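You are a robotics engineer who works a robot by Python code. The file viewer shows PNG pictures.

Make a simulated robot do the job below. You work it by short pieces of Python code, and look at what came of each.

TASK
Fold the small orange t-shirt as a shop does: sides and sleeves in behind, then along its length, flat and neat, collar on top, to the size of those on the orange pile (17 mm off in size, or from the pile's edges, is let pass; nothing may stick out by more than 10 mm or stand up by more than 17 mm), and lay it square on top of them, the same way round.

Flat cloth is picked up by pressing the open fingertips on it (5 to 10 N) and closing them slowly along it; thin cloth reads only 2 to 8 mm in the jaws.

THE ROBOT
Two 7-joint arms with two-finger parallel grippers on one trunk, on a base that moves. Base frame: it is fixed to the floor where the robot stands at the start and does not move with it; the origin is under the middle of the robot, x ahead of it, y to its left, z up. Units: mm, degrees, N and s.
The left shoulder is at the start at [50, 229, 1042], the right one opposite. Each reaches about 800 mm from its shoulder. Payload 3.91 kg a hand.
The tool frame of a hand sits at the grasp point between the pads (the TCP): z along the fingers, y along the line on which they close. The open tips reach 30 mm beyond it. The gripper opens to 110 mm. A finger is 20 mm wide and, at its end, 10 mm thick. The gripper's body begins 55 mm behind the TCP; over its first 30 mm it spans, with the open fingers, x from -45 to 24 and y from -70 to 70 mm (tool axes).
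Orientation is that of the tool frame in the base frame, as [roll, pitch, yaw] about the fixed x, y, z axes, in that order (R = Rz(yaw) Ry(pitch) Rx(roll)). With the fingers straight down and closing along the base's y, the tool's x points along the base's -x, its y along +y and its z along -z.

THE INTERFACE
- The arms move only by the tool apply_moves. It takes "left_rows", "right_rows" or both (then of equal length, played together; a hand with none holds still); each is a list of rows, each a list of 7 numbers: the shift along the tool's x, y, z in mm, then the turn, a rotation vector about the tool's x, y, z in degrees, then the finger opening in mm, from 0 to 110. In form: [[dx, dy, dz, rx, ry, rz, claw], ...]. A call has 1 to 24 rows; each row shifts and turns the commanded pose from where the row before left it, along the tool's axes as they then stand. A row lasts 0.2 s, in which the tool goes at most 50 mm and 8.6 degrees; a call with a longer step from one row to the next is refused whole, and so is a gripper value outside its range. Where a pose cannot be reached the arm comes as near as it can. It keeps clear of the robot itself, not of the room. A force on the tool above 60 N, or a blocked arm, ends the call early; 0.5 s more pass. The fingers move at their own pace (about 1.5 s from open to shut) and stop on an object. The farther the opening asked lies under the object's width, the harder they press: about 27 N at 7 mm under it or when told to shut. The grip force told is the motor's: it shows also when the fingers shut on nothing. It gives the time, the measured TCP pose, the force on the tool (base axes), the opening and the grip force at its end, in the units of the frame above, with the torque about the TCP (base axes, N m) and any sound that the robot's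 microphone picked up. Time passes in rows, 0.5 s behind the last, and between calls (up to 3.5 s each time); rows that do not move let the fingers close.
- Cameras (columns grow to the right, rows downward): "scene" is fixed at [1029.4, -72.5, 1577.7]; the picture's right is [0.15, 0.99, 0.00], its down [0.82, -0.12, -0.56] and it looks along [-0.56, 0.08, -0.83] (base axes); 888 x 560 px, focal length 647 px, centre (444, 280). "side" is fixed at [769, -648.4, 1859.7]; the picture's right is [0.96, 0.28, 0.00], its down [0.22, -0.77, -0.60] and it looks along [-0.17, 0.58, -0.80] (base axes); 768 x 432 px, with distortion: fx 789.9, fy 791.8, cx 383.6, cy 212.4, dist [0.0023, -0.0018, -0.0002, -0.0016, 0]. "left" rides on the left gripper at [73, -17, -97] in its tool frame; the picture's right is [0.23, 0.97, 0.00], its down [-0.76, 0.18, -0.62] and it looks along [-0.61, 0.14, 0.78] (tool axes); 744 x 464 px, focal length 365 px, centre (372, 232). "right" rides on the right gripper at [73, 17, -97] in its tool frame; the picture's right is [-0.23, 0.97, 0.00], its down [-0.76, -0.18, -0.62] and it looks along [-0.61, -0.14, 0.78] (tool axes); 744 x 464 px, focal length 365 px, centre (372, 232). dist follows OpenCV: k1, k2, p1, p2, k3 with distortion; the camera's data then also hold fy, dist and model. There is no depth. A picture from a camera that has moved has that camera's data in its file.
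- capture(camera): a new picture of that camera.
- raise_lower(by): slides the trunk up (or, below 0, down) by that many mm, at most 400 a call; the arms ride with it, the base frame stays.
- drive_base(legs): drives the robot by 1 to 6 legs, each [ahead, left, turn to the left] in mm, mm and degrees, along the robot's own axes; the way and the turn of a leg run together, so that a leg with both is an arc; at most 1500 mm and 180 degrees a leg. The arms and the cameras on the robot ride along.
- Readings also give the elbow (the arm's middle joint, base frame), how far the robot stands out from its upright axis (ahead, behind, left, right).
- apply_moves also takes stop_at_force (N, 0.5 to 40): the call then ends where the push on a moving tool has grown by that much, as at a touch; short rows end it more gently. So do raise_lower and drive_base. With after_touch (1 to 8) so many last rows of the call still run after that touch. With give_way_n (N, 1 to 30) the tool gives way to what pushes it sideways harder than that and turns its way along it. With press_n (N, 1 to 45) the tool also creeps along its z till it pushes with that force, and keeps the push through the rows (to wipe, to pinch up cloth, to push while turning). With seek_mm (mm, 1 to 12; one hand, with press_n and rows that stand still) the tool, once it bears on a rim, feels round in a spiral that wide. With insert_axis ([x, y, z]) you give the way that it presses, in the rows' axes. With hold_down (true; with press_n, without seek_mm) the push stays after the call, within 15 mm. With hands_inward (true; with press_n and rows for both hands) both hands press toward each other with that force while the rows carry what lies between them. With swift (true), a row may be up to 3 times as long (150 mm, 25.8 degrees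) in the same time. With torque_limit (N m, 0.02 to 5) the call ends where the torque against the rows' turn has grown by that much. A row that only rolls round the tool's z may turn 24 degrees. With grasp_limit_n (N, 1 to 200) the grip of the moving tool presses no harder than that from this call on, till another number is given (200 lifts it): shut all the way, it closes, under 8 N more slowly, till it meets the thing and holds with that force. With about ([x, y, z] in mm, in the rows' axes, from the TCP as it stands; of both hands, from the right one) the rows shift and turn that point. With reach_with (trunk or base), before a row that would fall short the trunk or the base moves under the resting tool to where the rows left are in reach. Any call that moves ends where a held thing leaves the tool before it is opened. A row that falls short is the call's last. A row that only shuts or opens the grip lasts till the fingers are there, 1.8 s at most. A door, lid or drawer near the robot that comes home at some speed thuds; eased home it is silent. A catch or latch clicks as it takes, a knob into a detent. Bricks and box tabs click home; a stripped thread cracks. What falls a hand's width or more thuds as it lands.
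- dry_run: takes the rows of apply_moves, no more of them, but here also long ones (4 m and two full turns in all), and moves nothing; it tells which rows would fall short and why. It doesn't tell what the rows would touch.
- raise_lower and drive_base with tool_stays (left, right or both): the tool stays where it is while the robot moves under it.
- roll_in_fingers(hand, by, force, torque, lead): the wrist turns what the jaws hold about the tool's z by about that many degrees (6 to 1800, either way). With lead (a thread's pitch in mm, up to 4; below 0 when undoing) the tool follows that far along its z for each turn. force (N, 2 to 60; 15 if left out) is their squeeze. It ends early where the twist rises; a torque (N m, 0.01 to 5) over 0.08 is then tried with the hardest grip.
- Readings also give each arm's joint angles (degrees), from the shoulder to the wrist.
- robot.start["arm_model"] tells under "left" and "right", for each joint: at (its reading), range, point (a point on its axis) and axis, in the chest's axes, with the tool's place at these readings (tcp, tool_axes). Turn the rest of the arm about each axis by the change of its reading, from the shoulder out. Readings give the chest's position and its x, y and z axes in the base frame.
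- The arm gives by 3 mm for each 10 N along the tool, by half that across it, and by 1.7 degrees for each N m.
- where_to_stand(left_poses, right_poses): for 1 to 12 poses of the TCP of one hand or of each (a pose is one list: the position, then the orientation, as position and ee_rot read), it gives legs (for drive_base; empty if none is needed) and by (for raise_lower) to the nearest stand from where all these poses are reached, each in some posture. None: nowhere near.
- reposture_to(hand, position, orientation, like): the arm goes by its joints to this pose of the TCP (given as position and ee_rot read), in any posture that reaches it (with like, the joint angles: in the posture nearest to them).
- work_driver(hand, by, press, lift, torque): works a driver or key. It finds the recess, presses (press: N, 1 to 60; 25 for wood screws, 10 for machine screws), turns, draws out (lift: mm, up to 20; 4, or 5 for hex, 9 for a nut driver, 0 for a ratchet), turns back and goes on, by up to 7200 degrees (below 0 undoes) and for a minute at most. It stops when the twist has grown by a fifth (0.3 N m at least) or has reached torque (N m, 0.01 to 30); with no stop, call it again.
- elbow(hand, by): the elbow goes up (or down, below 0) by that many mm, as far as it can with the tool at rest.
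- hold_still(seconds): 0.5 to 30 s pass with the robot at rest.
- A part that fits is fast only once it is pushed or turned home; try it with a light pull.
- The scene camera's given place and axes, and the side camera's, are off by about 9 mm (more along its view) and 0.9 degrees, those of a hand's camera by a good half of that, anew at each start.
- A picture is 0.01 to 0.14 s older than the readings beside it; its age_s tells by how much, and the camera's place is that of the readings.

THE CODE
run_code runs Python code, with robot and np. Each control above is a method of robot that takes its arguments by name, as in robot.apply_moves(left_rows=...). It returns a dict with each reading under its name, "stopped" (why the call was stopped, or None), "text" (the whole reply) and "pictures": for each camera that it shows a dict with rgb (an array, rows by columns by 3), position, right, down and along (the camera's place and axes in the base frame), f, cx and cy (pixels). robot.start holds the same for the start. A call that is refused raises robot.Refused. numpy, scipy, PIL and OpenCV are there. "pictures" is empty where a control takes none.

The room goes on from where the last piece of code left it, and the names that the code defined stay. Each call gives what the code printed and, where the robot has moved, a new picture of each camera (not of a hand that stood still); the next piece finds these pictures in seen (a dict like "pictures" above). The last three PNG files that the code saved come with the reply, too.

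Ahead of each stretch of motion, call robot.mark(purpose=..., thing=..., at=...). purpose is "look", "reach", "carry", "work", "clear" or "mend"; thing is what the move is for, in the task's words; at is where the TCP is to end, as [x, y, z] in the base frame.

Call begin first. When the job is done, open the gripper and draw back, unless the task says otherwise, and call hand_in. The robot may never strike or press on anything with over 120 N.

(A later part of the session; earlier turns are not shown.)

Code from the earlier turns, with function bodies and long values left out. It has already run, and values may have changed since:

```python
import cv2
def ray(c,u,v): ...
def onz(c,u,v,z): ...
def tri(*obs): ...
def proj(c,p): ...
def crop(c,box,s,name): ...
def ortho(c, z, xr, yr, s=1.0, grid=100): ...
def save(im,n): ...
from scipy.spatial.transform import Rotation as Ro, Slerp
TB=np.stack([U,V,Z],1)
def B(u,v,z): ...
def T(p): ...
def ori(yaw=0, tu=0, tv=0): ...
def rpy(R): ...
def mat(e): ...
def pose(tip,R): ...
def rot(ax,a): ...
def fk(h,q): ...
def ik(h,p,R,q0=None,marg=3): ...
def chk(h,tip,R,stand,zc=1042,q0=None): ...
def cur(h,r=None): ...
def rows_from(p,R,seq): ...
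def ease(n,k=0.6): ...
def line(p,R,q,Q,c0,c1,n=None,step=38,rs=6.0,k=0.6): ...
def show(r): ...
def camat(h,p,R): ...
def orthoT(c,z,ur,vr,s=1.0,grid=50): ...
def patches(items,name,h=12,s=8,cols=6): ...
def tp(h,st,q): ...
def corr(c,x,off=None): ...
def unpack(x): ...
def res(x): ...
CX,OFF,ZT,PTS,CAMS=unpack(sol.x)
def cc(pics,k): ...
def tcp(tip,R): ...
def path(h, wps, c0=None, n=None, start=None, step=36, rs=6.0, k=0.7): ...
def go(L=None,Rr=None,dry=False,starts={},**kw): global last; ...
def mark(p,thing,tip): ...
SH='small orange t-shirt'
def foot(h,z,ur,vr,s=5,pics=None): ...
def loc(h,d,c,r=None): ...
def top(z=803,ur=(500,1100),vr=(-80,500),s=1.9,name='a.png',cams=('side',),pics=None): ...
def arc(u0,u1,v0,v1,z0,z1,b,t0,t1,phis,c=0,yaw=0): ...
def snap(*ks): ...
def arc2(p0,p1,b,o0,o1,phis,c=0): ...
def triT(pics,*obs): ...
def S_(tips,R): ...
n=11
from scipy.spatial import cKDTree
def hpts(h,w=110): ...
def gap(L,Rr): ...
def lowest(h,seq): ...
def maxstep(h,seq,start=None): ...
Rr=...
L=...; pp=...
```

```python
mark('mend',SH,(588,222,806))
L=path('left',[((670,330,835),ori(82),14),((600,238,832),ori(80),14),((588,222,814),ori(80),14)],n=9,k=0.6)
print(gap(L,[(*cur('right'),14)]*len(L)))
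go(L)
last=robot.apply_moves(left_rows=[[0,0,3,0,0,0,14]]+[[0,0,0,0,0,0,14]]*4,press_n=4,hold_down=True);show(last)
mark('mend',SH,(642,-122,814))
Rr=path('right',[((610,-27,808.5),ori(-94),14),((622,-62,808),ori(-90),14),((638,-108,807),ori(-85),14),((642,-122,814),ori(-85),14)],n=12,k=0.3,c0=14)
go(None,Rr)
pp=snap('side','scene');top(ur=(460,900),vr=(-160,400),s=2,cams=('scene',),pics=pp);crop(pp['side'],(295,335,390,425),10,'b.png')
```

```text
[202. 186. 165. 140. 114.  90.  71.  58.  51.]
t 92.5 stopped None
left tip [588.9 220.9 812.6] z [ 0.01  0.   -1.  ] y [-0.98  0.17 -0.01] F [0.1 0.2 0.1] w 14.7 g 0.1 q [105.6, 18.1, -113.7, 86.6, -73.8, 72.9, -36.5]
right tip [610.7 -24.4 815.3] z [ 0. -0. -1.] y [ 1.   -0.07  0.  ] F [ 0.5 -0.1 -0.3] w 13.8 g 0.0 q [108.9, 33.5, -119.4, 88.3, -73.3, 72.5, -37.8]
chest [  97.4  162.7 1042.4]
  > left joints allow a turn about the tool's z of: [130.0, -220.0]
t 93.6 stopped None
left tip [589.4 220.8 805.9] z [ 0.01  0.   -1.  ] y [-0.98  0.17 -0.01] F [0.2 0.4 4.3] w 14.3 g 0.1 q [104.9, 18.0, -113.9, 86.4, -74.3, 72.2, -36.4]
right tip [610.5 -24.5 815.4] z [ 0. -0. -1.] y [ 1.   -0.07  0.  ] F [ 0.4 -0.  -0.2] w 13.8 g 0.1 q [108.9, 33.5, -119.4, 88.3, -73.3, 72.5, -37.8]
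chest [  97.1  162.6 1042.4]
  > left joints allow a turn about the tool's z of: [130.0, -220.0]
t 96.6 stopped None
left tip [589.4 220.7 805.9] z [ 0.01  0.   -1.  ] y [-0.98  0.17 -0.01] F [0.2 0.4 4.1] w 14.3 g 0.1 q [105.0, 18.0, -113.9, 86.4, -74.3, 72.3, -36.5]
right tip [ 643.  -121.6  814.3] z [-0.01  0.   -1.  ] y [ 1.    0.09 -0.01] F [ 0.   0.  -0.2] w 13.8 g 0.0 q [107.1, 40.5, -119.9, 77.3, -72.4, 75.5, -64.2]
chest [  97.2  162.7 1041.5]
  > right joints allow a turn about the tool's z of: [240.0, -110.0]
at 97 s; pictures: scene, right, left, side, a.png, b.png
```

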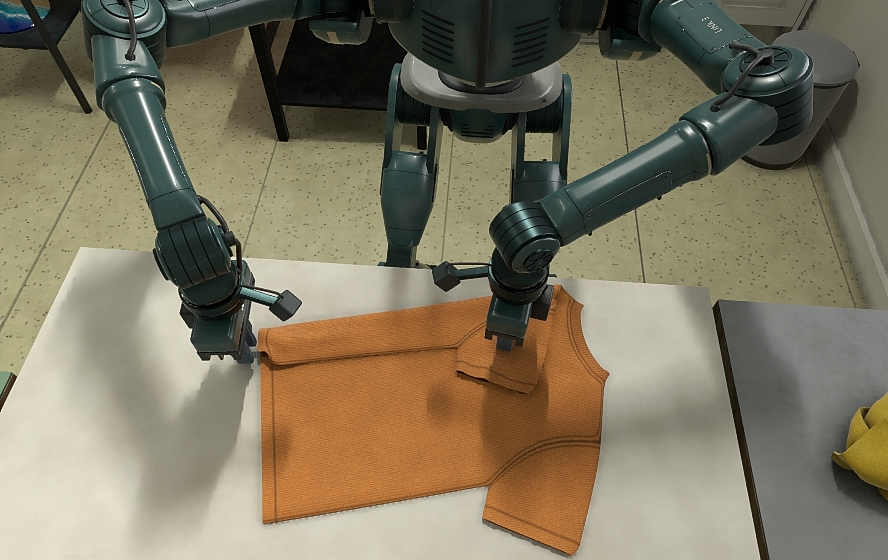

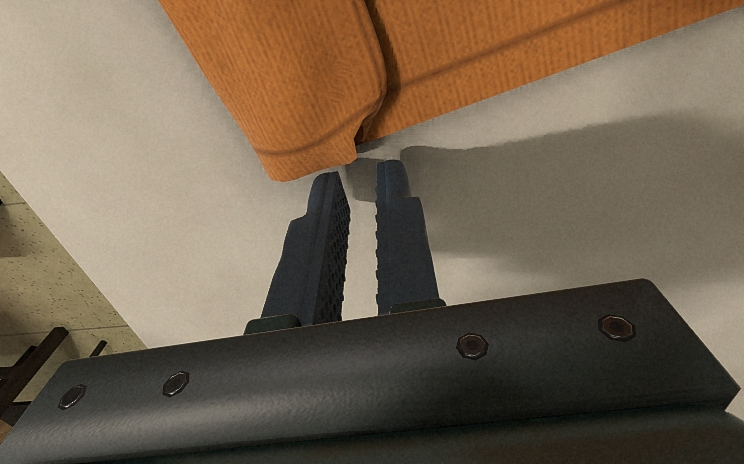

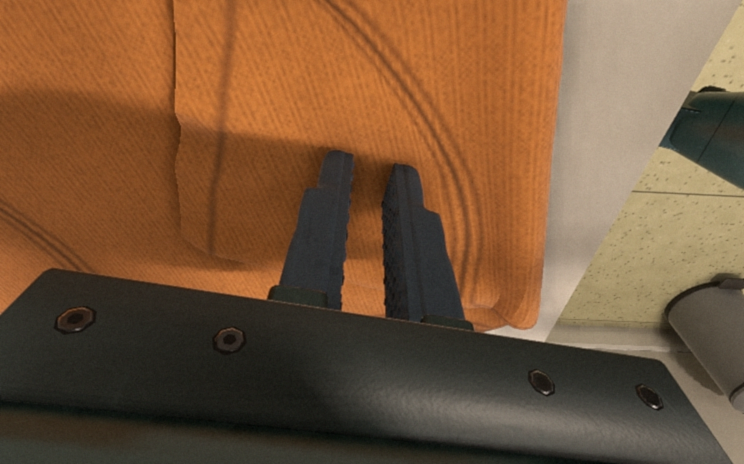

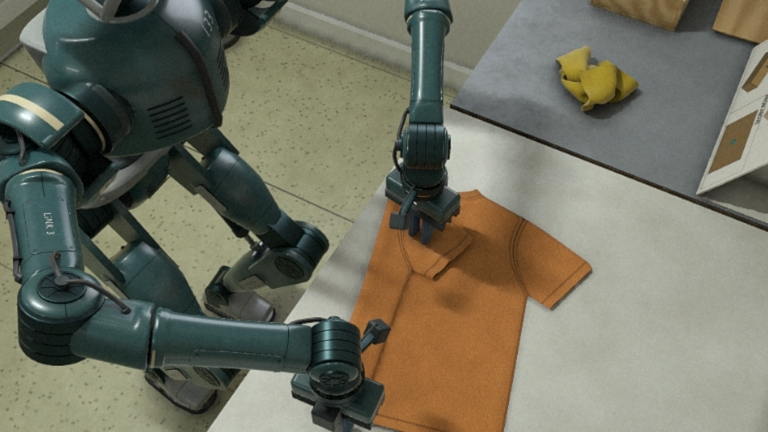

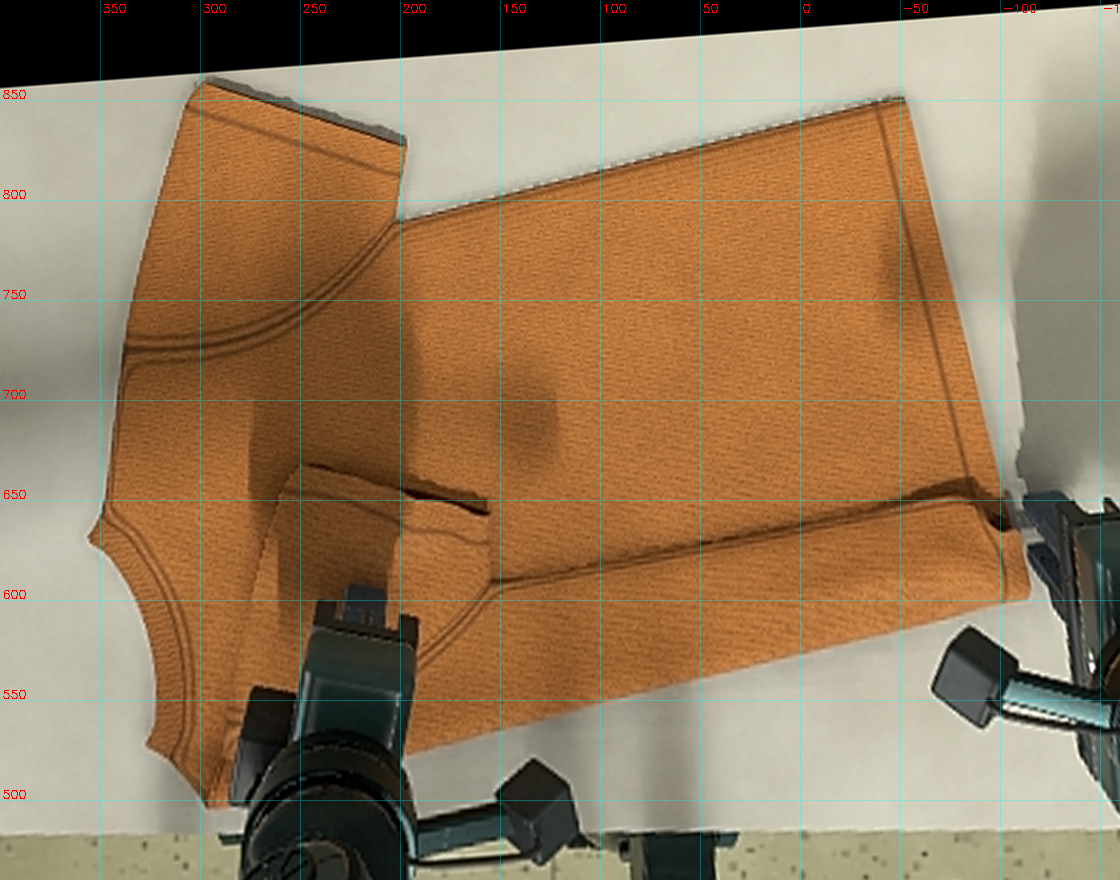

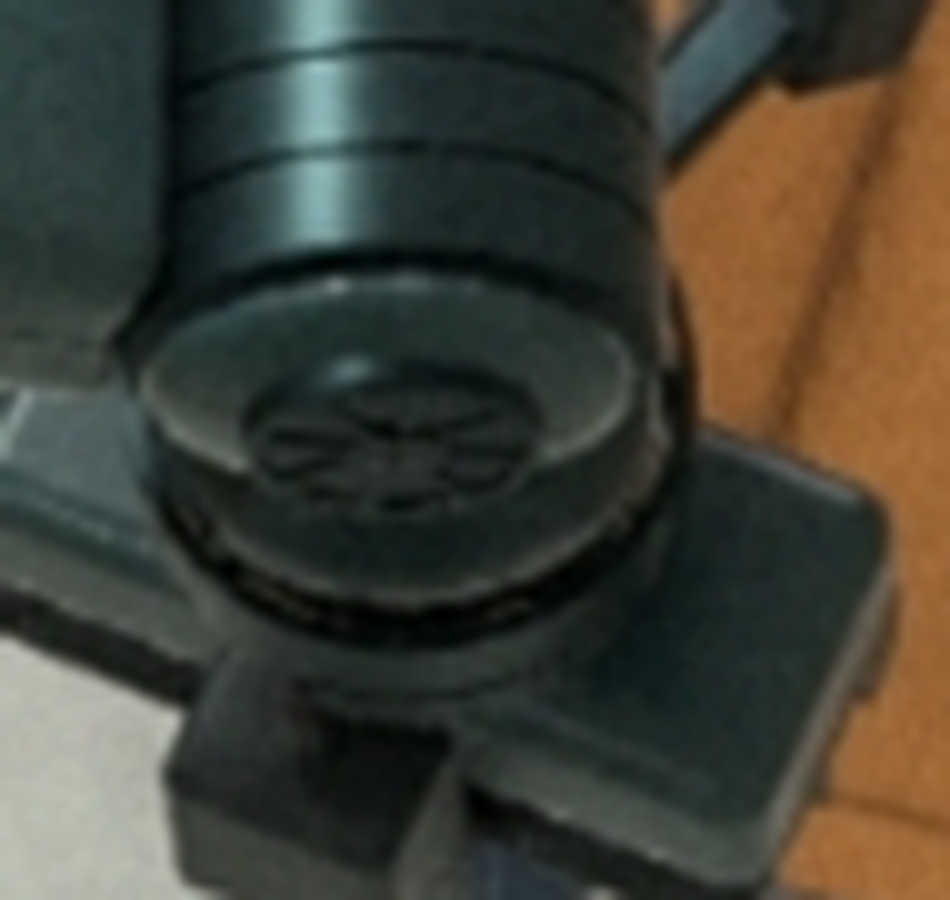

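```python
P10=dict(seen)
TT=TB.copy()
def frame(deg):
    global TB
    TB=TT@Ro.from_euler('z',deg,degrees=True).as_matrix()
frame(13.7)
top(ur=(520,940),vr=(-310,240),s=2.1,cams=('scene',))
crop(seen['right'],(230,40,450,200),5,'b.png')
show(last)
```

```text
t 96.6 stopped None
left tip [624.9  74.8 805.9] z [ 0.01  0.   -1.  ] y [-0.92  0.4  -0.01] F [0.3 0.3 4.1] w 14.3 g 0.1 q [105.0, 18.0, -113.9, 86.4, -74.3, 72.3, -36.5]
right tip [ 595.9 -270.5  814.3] z [-0.01  0.   -1.  ] y [ 0.99 -0.15 -0.01] F [ 0.   0.  -0.2] w 13.8 g 0.0 q [107.1, 40.5, -119.9, 77.3, -72.4, 75.5, -64.2]
chest [ 132.9  135.  1041.5]
  > right joints allow a turn about the tool's z of: [240.0, -110.0]
at 97 s; pictures: a.png, b.png
```

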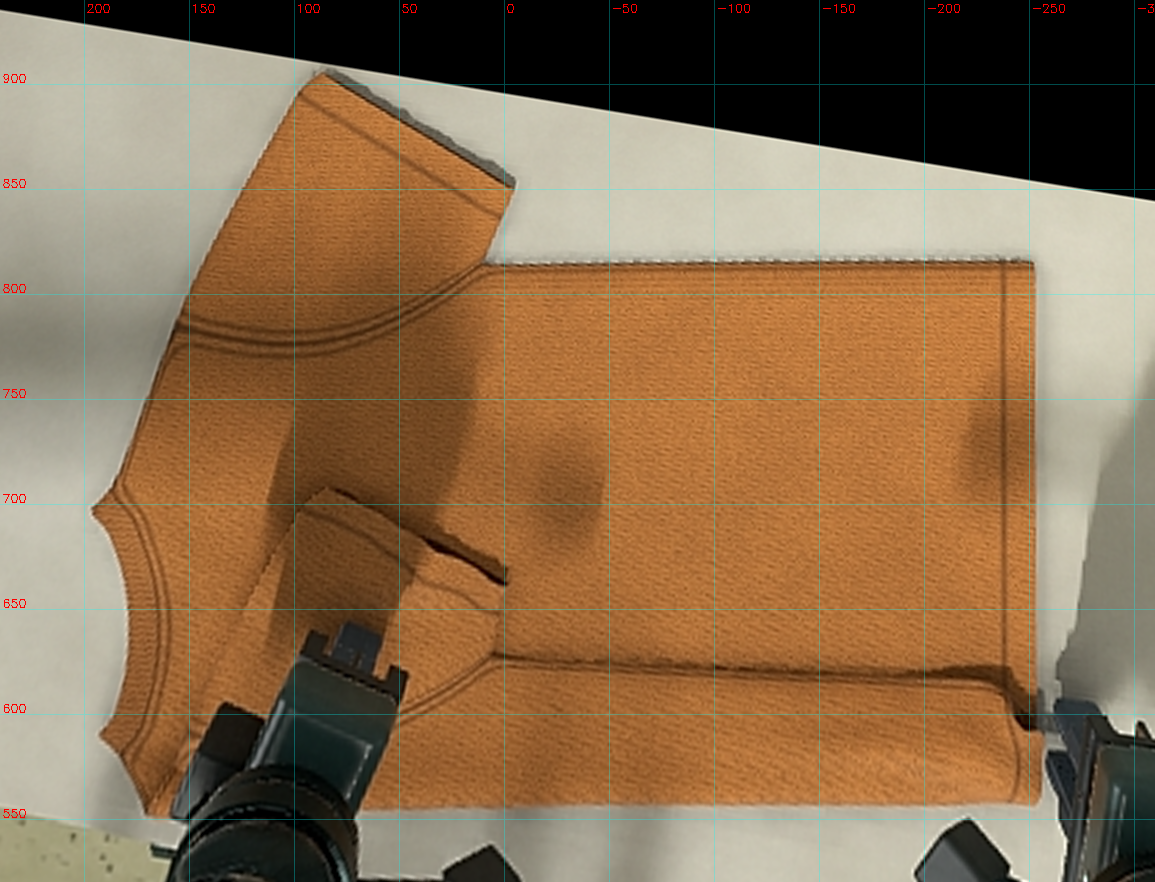

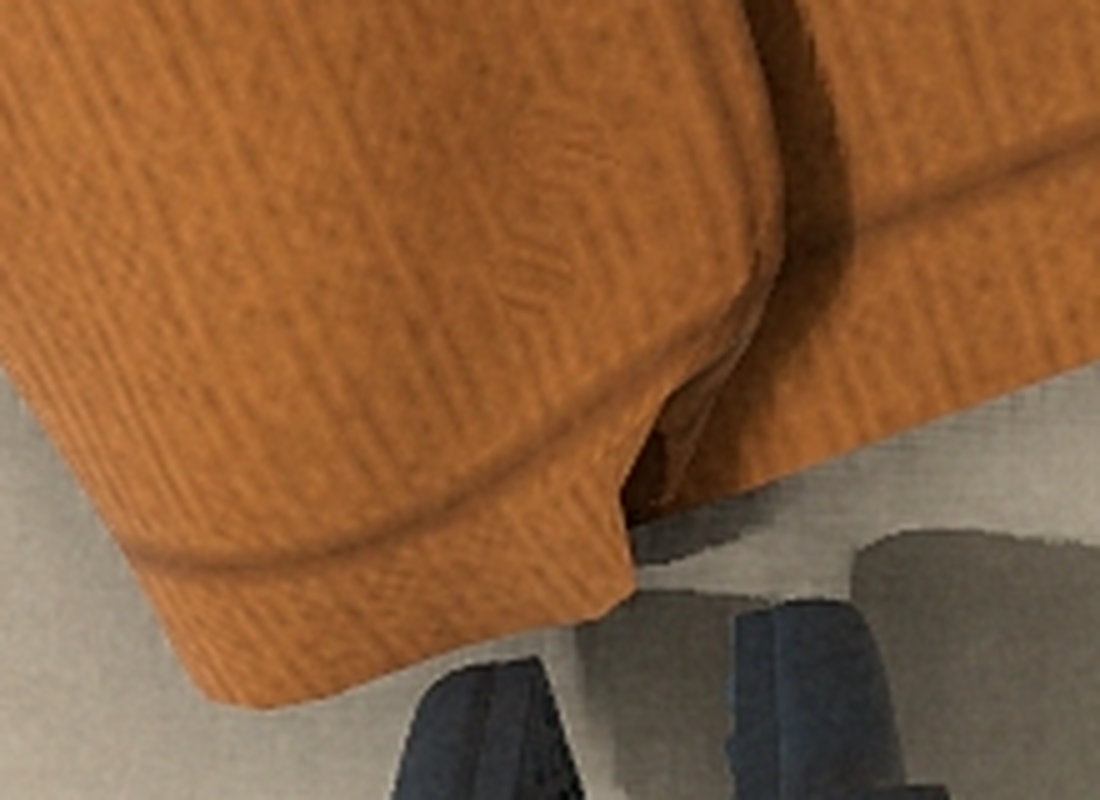

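```python
mark('reach',SH,(891,80,850))
n=9
L=path('left',[((630,78,830),ori(68,0),18),((770,153,850),ori(90,-3),36)],n=n)
Rr=path('right',[((602,-266,834),ori(-98,0),18),((681,-165,850),ori(-90,-3),32)],n=n)
print(gap(L,Rr))
if go(L,Rr):
    last=robot.drive_base(legs=[[135,-42,0]]);show(last)
```

```text
[150. 149. 148. 146. 144. 142. 138. 137. 137.]
t 98.8 stopped None
left tip [769.7 152.7 847.8] z [-0.06  0.   -1.  ] y [-1.    0.    0.06] F [-0.2 -0.3  0.3] w 35.9 g 0.1 q [100.6, 15.0, -111.9, 44.7, -66.9, 86.9, -49.7]
right tip [ 680.2 -164.3  848.8] z [-0.05 -0.01 -1.  ] y [ 1.   -0.   -0.05] F [ 0.   0.3 -0.2] w 32.2 g 0.0 q [102.3, 15.4, -113.1, 50.5, -67.6, 85.6, -72.8]
chest [ 133.1  134.9 1041.5]
  > left joints allow a turn about the tool's z of: [120.0, -230.0]
  > right joints allow a turn about the tool's z of: [250.0, -100.0]
t 100.4 stopped None
left tip [893.7  81.6 847.8] z [-0.06  0.   -1.  ] y [-1.    0.    0.06] F [-0.1 -0.3  0. ] w 35.9 g 0.1 q [100.7, 15.2, -111.9, 45.1, -67.1, 86.8, -49.6]
right tip [ 804.7 -236.6  848.9] z [-0.05 -0.01 -1.  ] y [ 1.    0.   -0.05] F [ 0.2 -0.1 -0.4] w 32.2 g 0.0 q [102.4, 15.6, -113.1, 50.8, -67.7, 85.5, -72.6]
chest [ 257.    62.1 1041.5]
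at 100 s; pictures: scene, right, left, side
```

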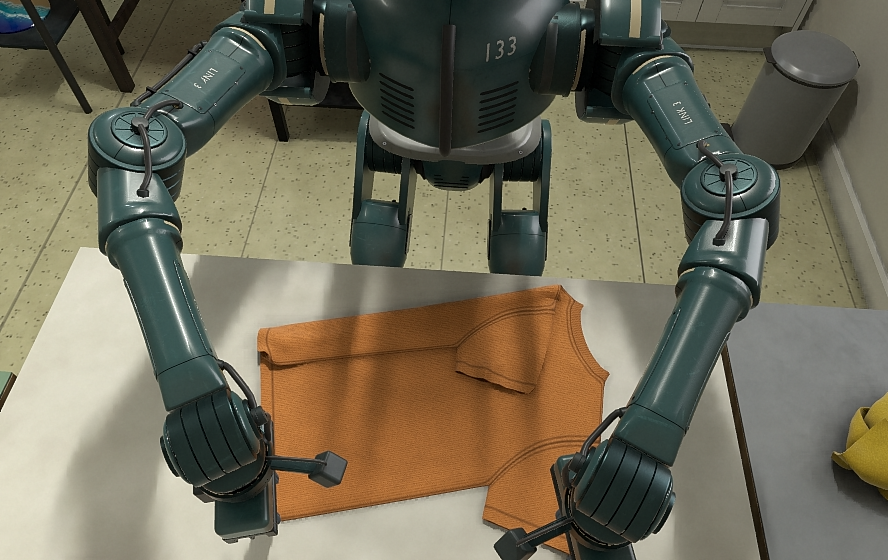

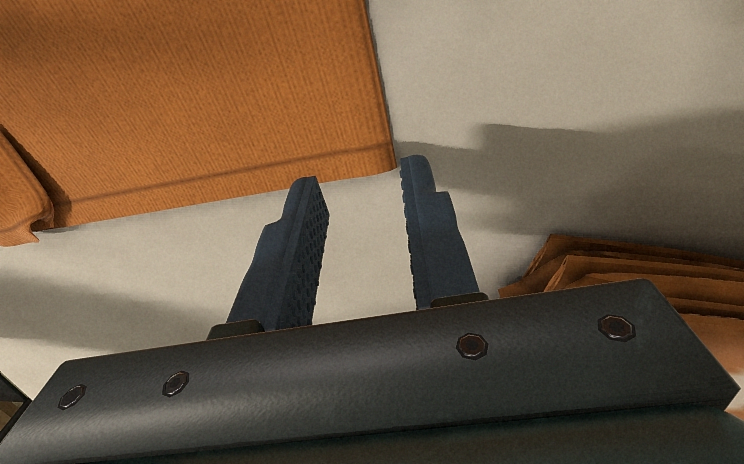

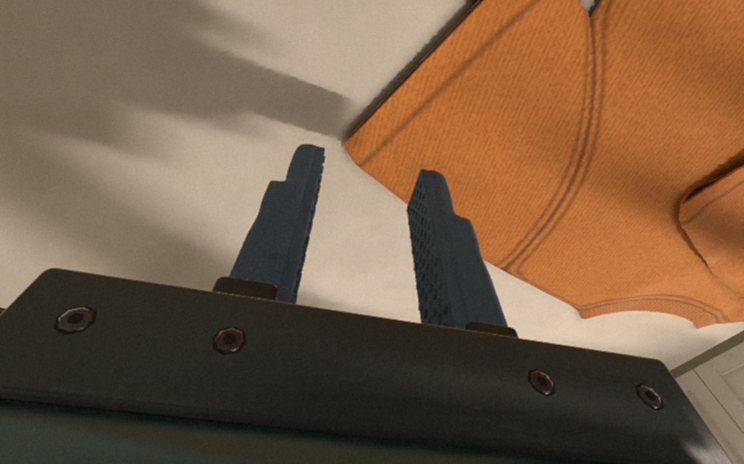

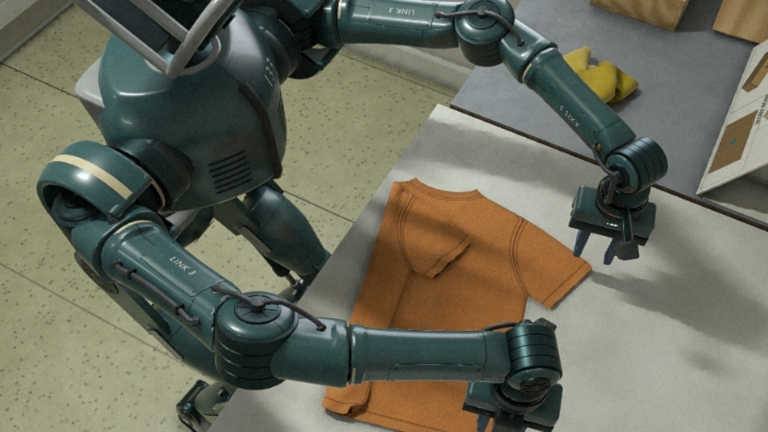

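```python
P11=dict(seen)
save(np.hstack([foot('left',803,(830,950),(10,150),4),foot('right',802,(740,860),(-300,-160),4)]),'a.png')
im=seen['right']['rgb'][215:350,480:744].astype(float)
save(cv2.resize(np.clip((im/255)**0.7*255*1.2,0,255).astype(np.uint8),None,fx=5,fy=5,interpolation=cv2.INTER_CUBIC),'b.png')
```

```text
at 100 s; pictures: a.png, b.png
```

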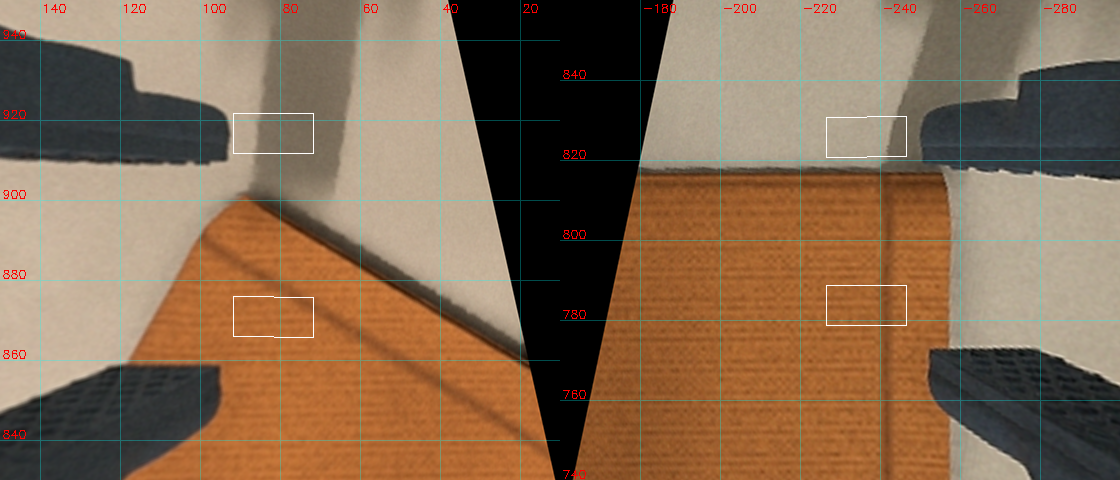

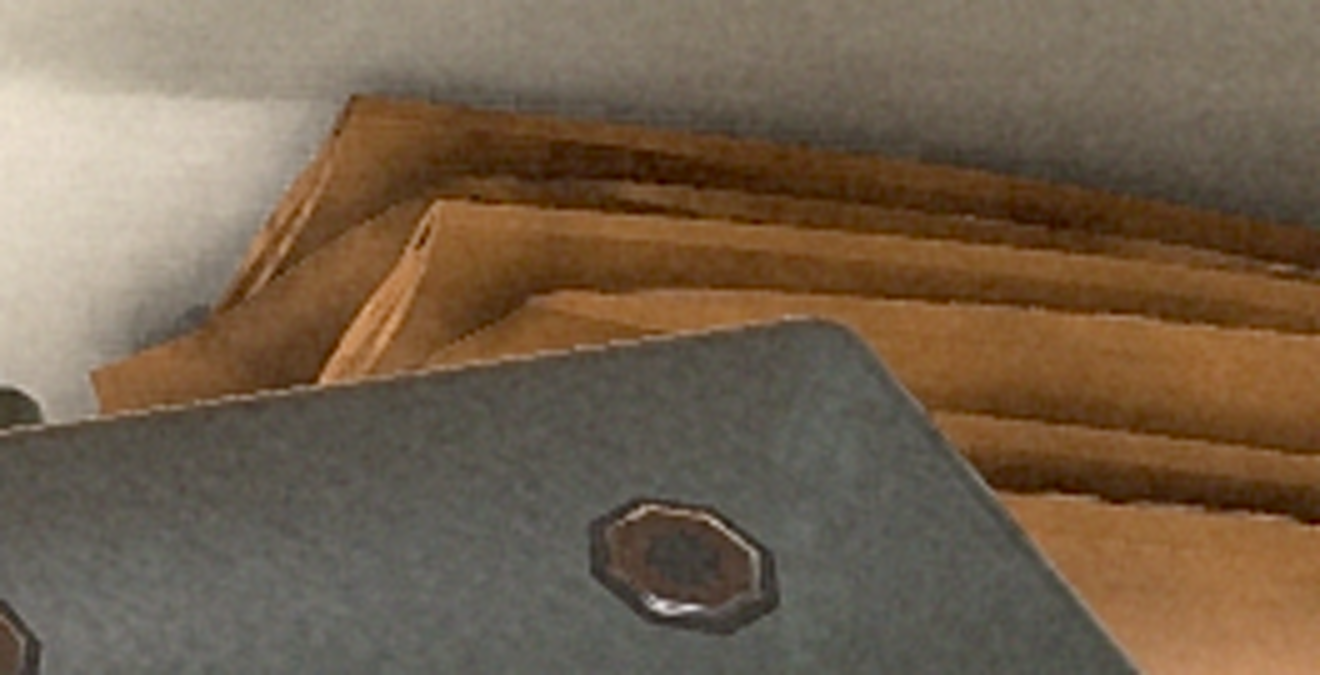

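```python
def triTT(*obs):
    p,e=tri(*obs);return (TT.T@p).round(1),e
c11=cc(P11,'right');c2=CAMS['R2']
print('pile hem1',triTT((c11,551,234.4),(c2,436.6,101)),'hem2',triTT((c11,567.6,255),(c2,443.4,114.6)),'collar1',triTT((c11,498.4,289.6),(c2,391,93.6)))
mark('reach',SH,(887,84,803))
L=path('left',[((887.5,84,811),ori(90,-3),36)],n=4)
Rr=path('right',[((804.5,-243,810),ori(-90,-3),32)],n=4)
go(L,Rr)
last=robot.apply_moves(left_rows=[[0,0,4,0,0,0,36]]+[[0,0,0,0,0,0,36]]*4,right_rows=[[0,0,4,0,0,0,32]]+[[0,0,0,0,0,0,32]]*4,press_n=4.5);show(last)
```

```text
pile hem1 (array([944.5, -92.1, 803.3]), [2.0, 2.0]) hem2 (array([945.7, -89.3, 824.3]), [1.7, 1.7]) collar1 (array([ 922.5, -132.8,  810.6]), [2.0, 2.0])
t 102.2 stopped None
left tip [887.8  83.5 811.1] z [-0.06  0.   -1.  ] y [-1.    0.    0.06] F [ 0.1 -0.   0. ] w 35.9 g 0.0 q [98.0, 16.9, -112.6, 48.9, -68.5, 82.6, -47.7]
right tip [ 803.5 -242.9  810.1] z [-0.06 -0.   -1.  ] y [ 1.    0.   -0.06] F [-0.2 -0.6 -0.2] w 32.2 g 0.1 q [98.6, 15.9, -113.7, 50.3, -69.0, 82.4, -73.3]
chest [ 257.4   61.8 1041.5]
  > left joints allow a turn about the tool's z of: [120.0, -220.0]
  > right joints allow a turn about the tool's z of: [250.0, -100.0]
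t 103.6 stopped None
left tip [886.6  83.7 803.1] z [-0.05  0.   -1.  ] y [-1.    0.    0.05] F [ 0.6 -0.1  3.6] w 35.9 g 0.1 q [97.2, 17.2, -112.7, 49.6, -69.0, 81.5, -47.3]
right tip [ 803.7 -243.   802.3] z [-0.05 -0.01 -1.  ] y [ 1.    0.   -0.05] F [-0.4 -0.6  5.2] w 32.2 g 0.0 q [97.7, 15.8, -113.9, 50.0, -69.4, 81.7, -73.4]
chest [ 256.8   62.  1041.6]
  > left joints allow a turn about the tool's z of: [120.0, -220.0]
  > right joints allow a turn about the tool's z of: [250.0, -100.0]
at 104 s; pictures: scene, right, left, side
```

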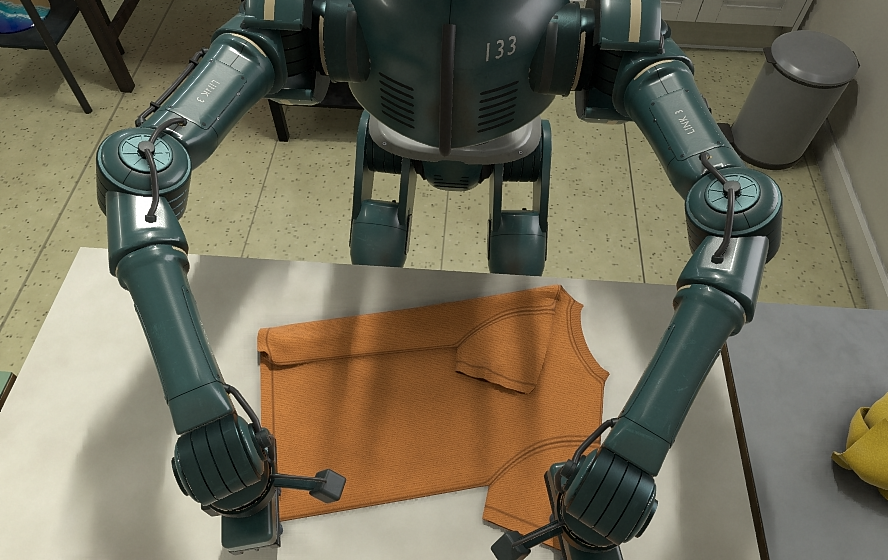

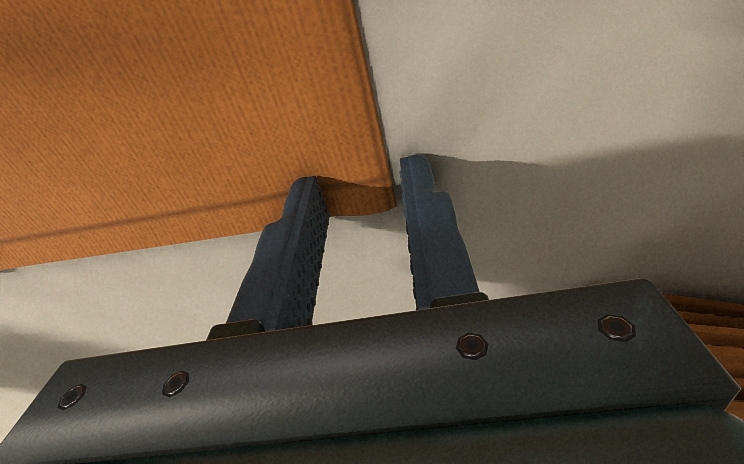

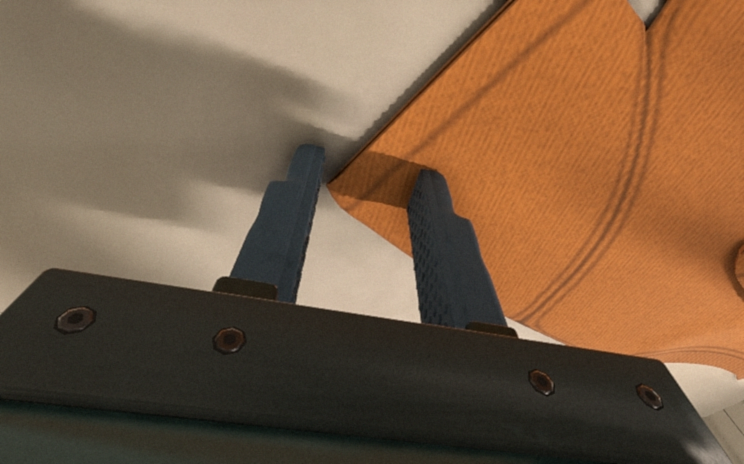

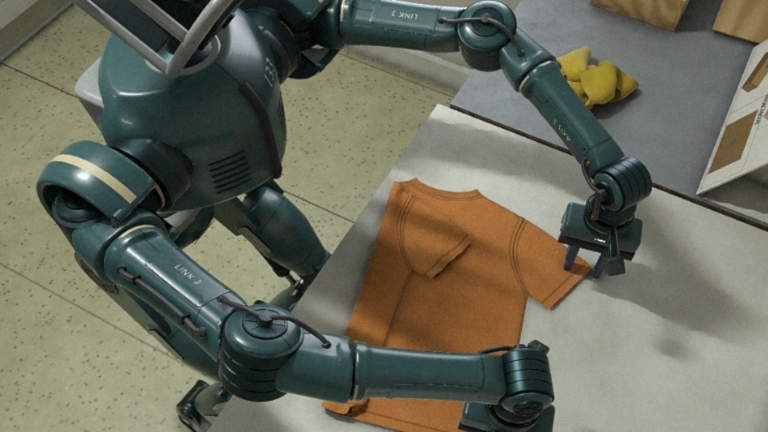

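```python
mark('work',SH,(871,84,803))
wl=[31.5,27,22.5,18,13.5,9,4,0];wr=[28,24,20,16,12,8,4,0]
Lr=[loc('left',(-2.2 if i<7 else 0,0,0),w) for i,w in enumerate(wl)]
Rw=[loc('right',(-2.0 if i<7 else 0,0,0),w) for i,w in enumerate(wr)]
last=robot.apply_moves(left_rows=Lr,right_rows=Rw,press_n=4.5);show(last)
pp=snap('left','right');crop(pp['left'],(270,90,470,270),4,'a.png');crop(pp['right'],(270,90,470,270),4,'b.png')
```

```text
t 110.4 stopped None
left tip [872.2  83.6 803.6] z [-0.05  0.   -1.  ] y [-1.    0.    0.05] F [0.2 0.1 5.8] w 3.7 g 8.0 q [98.7, 19.8, -113.0, 56.8, -69.9, 80.1, -43.2]
right tip [ 790.1 -242.4  803. ] z [-0.04 -0.   -1.  ] y [ 1.   -0.   -0.04] F [1.4 0.1 3.8] w 2.8 g 13.4 q [99.2, 19.3, -114.1, 57.5, -70.2, 80.0, -69.8]
chest [ 256.8   62.  1041.6]
  > left joints allow a turn about the tool's z of: [130.0, -220.0]
  > right joints allow a turn about the tool's z of: [250.0, -100.0]
at 110 s; pictures: scene, right, left, side, a.png, b.png
```

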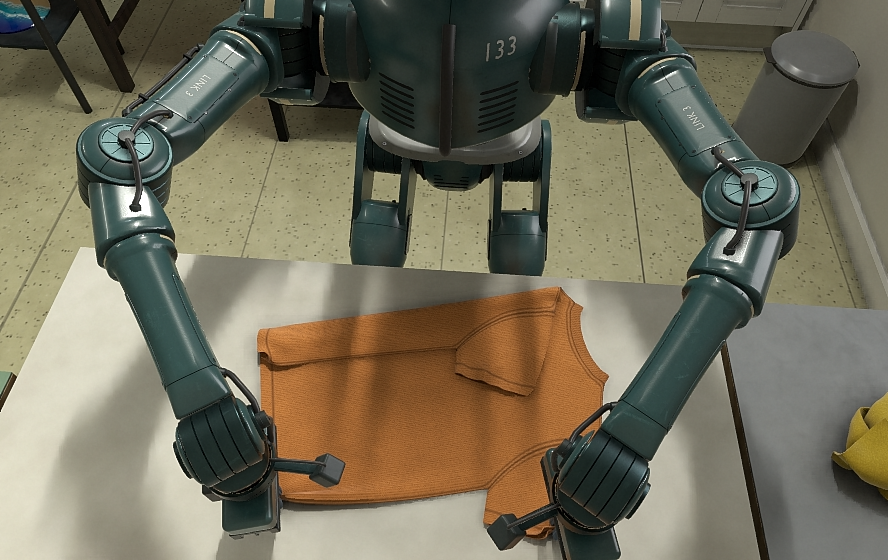

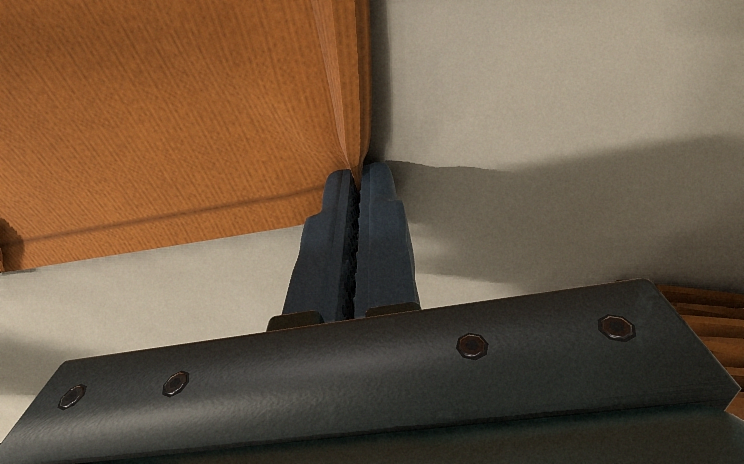

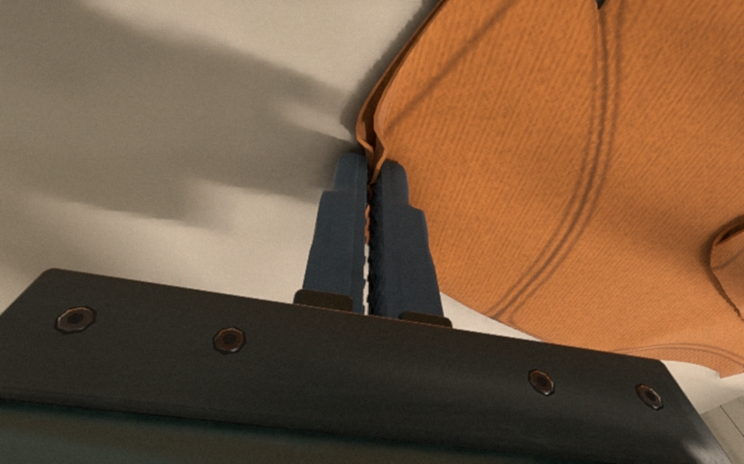

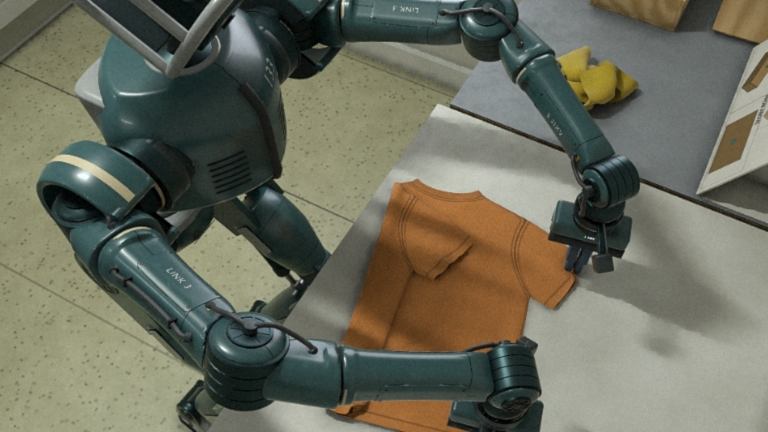

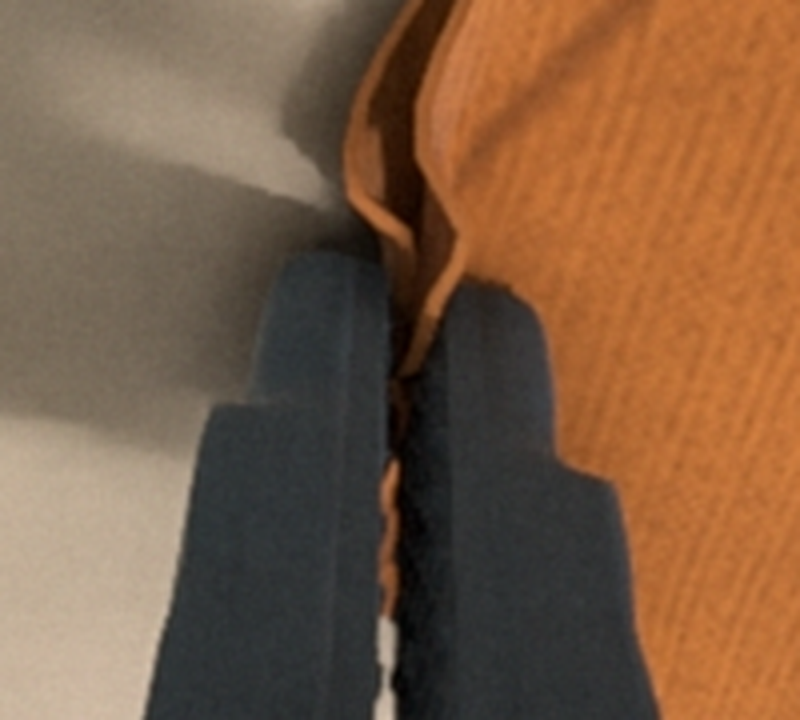

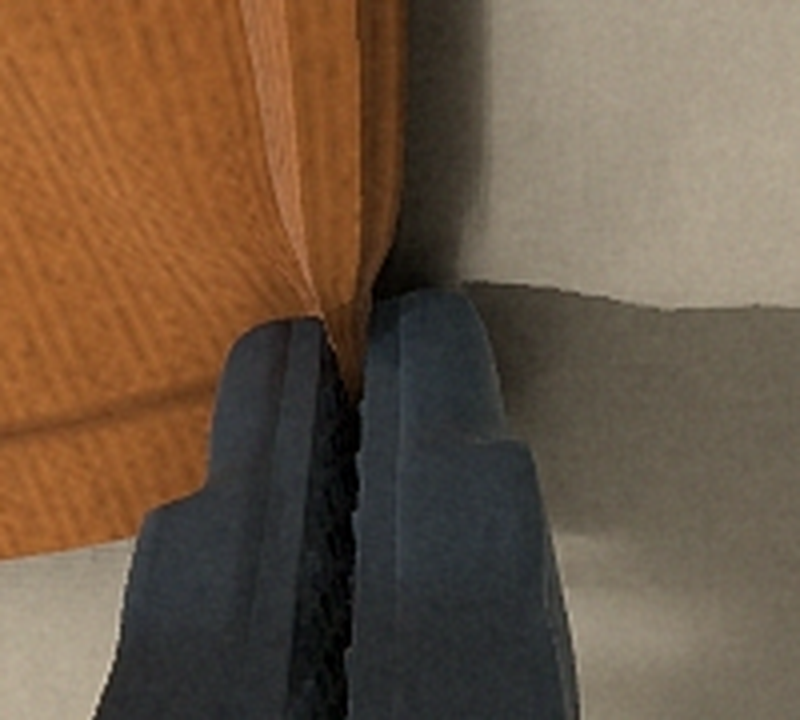

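```python
mark('work',SH,(866,84,832))
def arcs(phis):
    return (arc2((872,84,803.6),(612,84,818),102,(90,-3,0),(90,30,0),phis),arc2((790,-242.5,803),(698,-242.5,813),36,(-90,-3,0),(-90,42,0),phis))
L,Rr=arcs(np.array([1.5,3.5,6,9,12,16]))
L=[(p,R,c) for p,R,c in L]
go(L,Rr,stop_at_force=5)
ok=last['stopped'] is None and min(last['left_gripper_width'],last['right_gripper_width'])>1
if ok:
    mark('work',SH,(630,84,868))
    L,Rr=arcs(16+(148-16)*ease(15,0.4))
    go(L,Rr)
pp=snap('side','scene');top(ur=(520,860),vr=(-310,240),s=2.1,cams=('scene',),pics=pp);top(ur=(520,860),vr=(-310,240),s=2.1,pics=pp,name='b.png')
```

```text
t 112.4 stopped None
left tip [866.2  84.3 830.3] z [-0.01 -0.   -1.  ] y [-1.   -0.    0.01] F [-0.1 -0.1  0.1] w 3.7 g 7.8 q [102.4, 22.6, -112.6, 63.3, -71.0, 79.9, -39.4]
right tip [ 787.6 -243.   810.7] z [ 0.01  0.   -1.  ] y [1.   0.   0.01] F [ 0.5  0.3 -0.1] w 2.8 g 12.8 q [101.0, 22.6, -113.9, 63.6, -71.7, 76.9, -67.2]
chest [ 257.4   61.8 1041.5]
  > left joints allow a turn about the tool's z of: [130.0, -220.0]
  > right joints allow a turn about the tool's z of: [250.0, -100.0]
t 115.9 stopped None
left tip [631.5  83.7 869.2] z [ 0.41  0.   -0.91] y [-0.91 -0.01 -0.41] F [0.5 0.1 0.2] w 3.5 g 7.9 q [124.6, 28.9, -115.0, 136.6, -95.9, 75.0, 29.4]
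right tip [ 704.2 -242.6  829.5] z [ 0.56 -0.   -0.83] y [ 0.83 -0.    0.56] F [ 0.3  0.2 -0.6] w 2.8 g 12.8 q [112.0, 52.1, -122.1, 120.3, -118.1, 52.5, -23.8]
chest [ 257.4   61.8 1041.2]
  > left joints allow a turn about the tool's z of: [200.0, -140.0]
  > right joints allow a turn about the tool's z of: [210.0, -160.0]
at 116 s; pictures: scene, right, left, side, a.png, b.png
```

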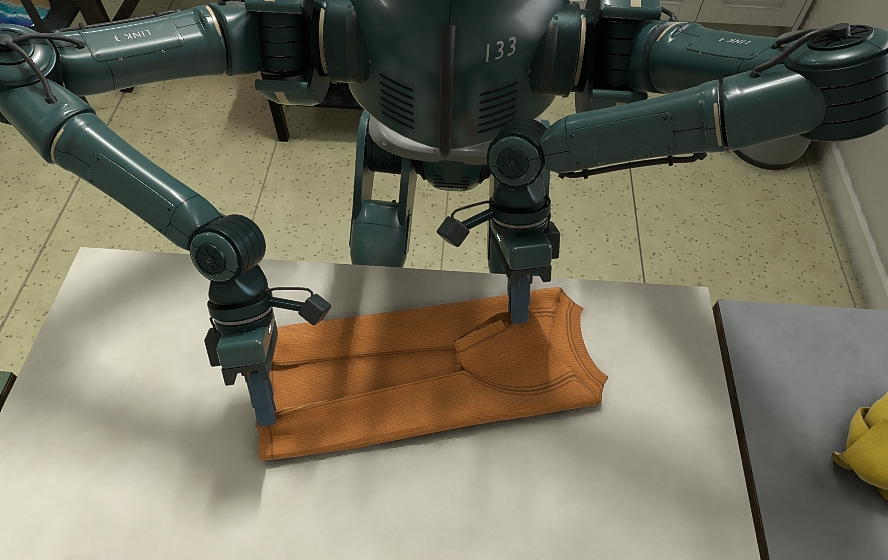

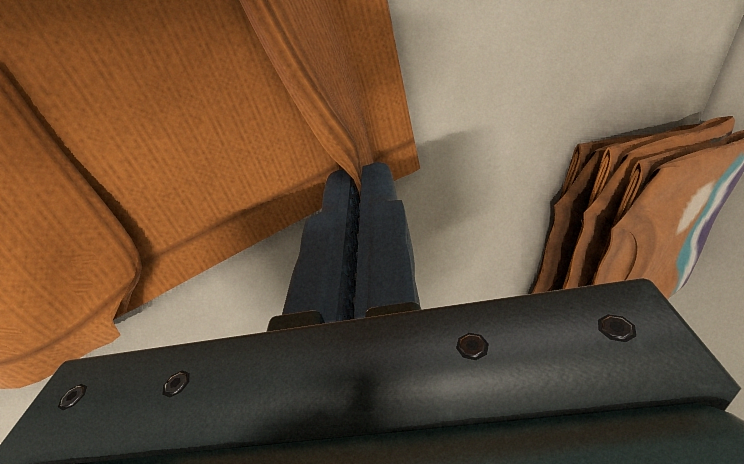

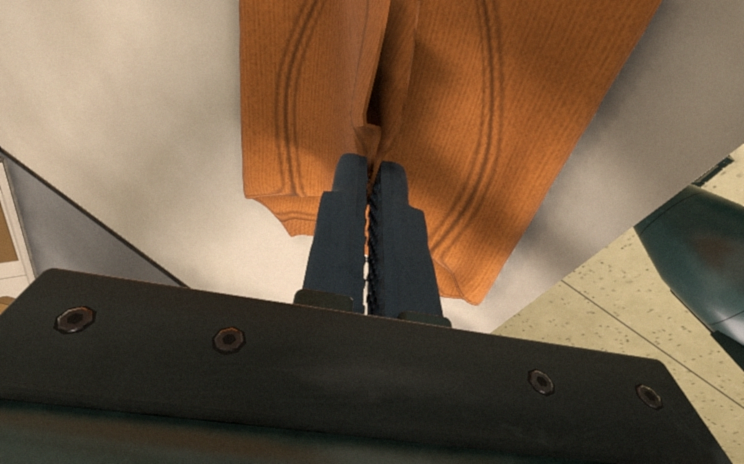

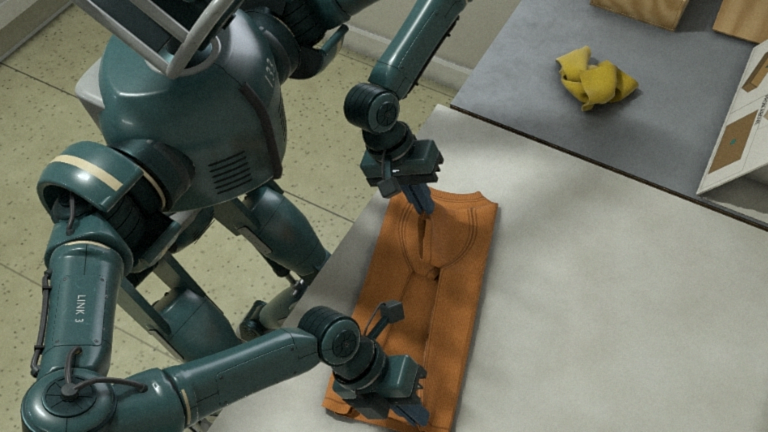

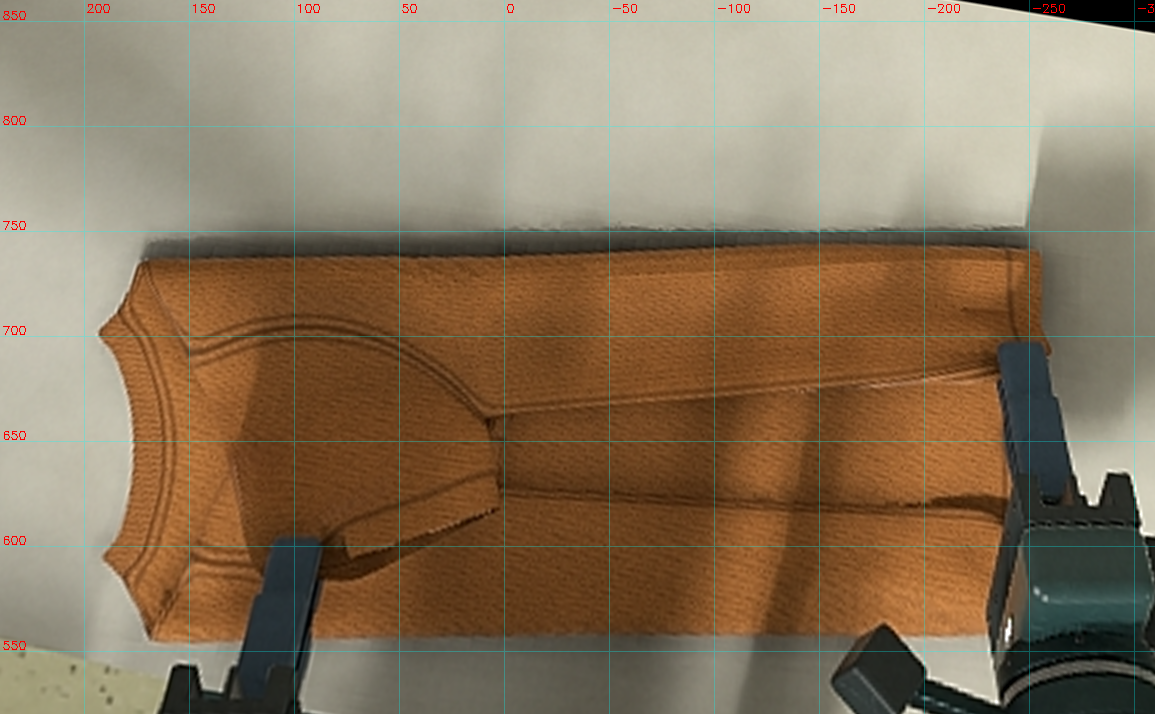

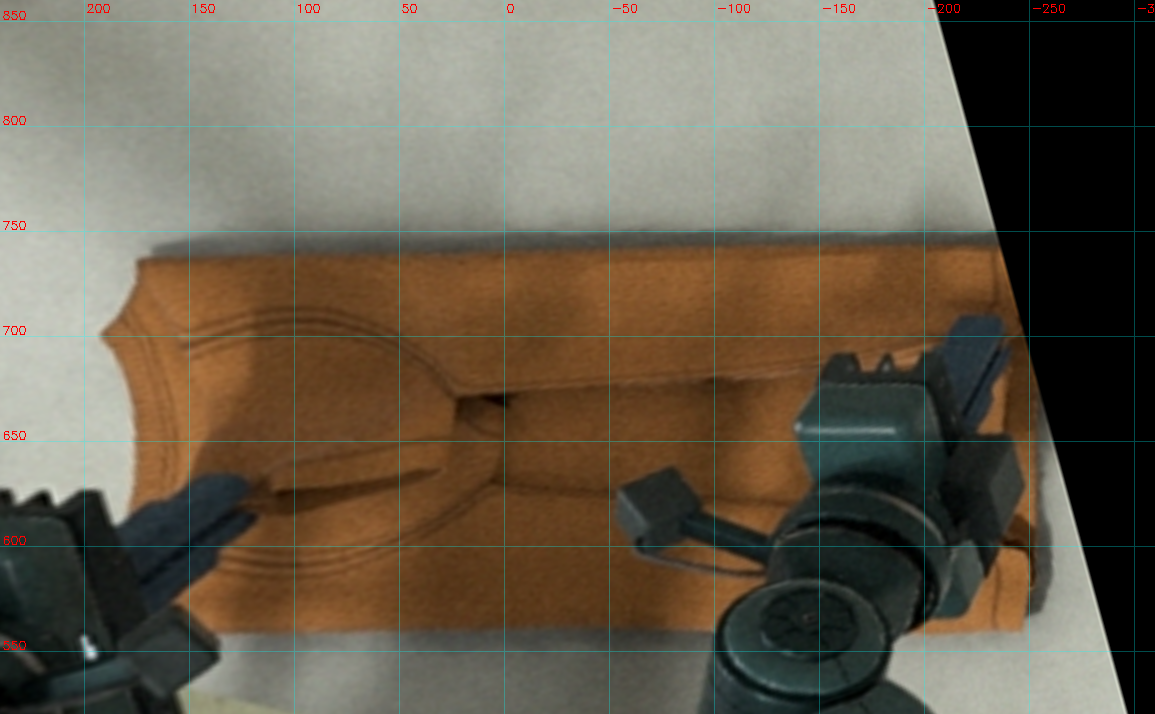

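```python
P12=dict(seen)
im=seen['right']['rgb'][95:305,515:744].astype(float)
save(cv2.resize(np.clip((im/255)**0.7*255*1.1,0,255).astype(np.uint8),None,fx=5,fy=5,interpolation=cv2.INTER_CUBIC),'a.png')
```

```text
at 116 s; pictures: a.png
```

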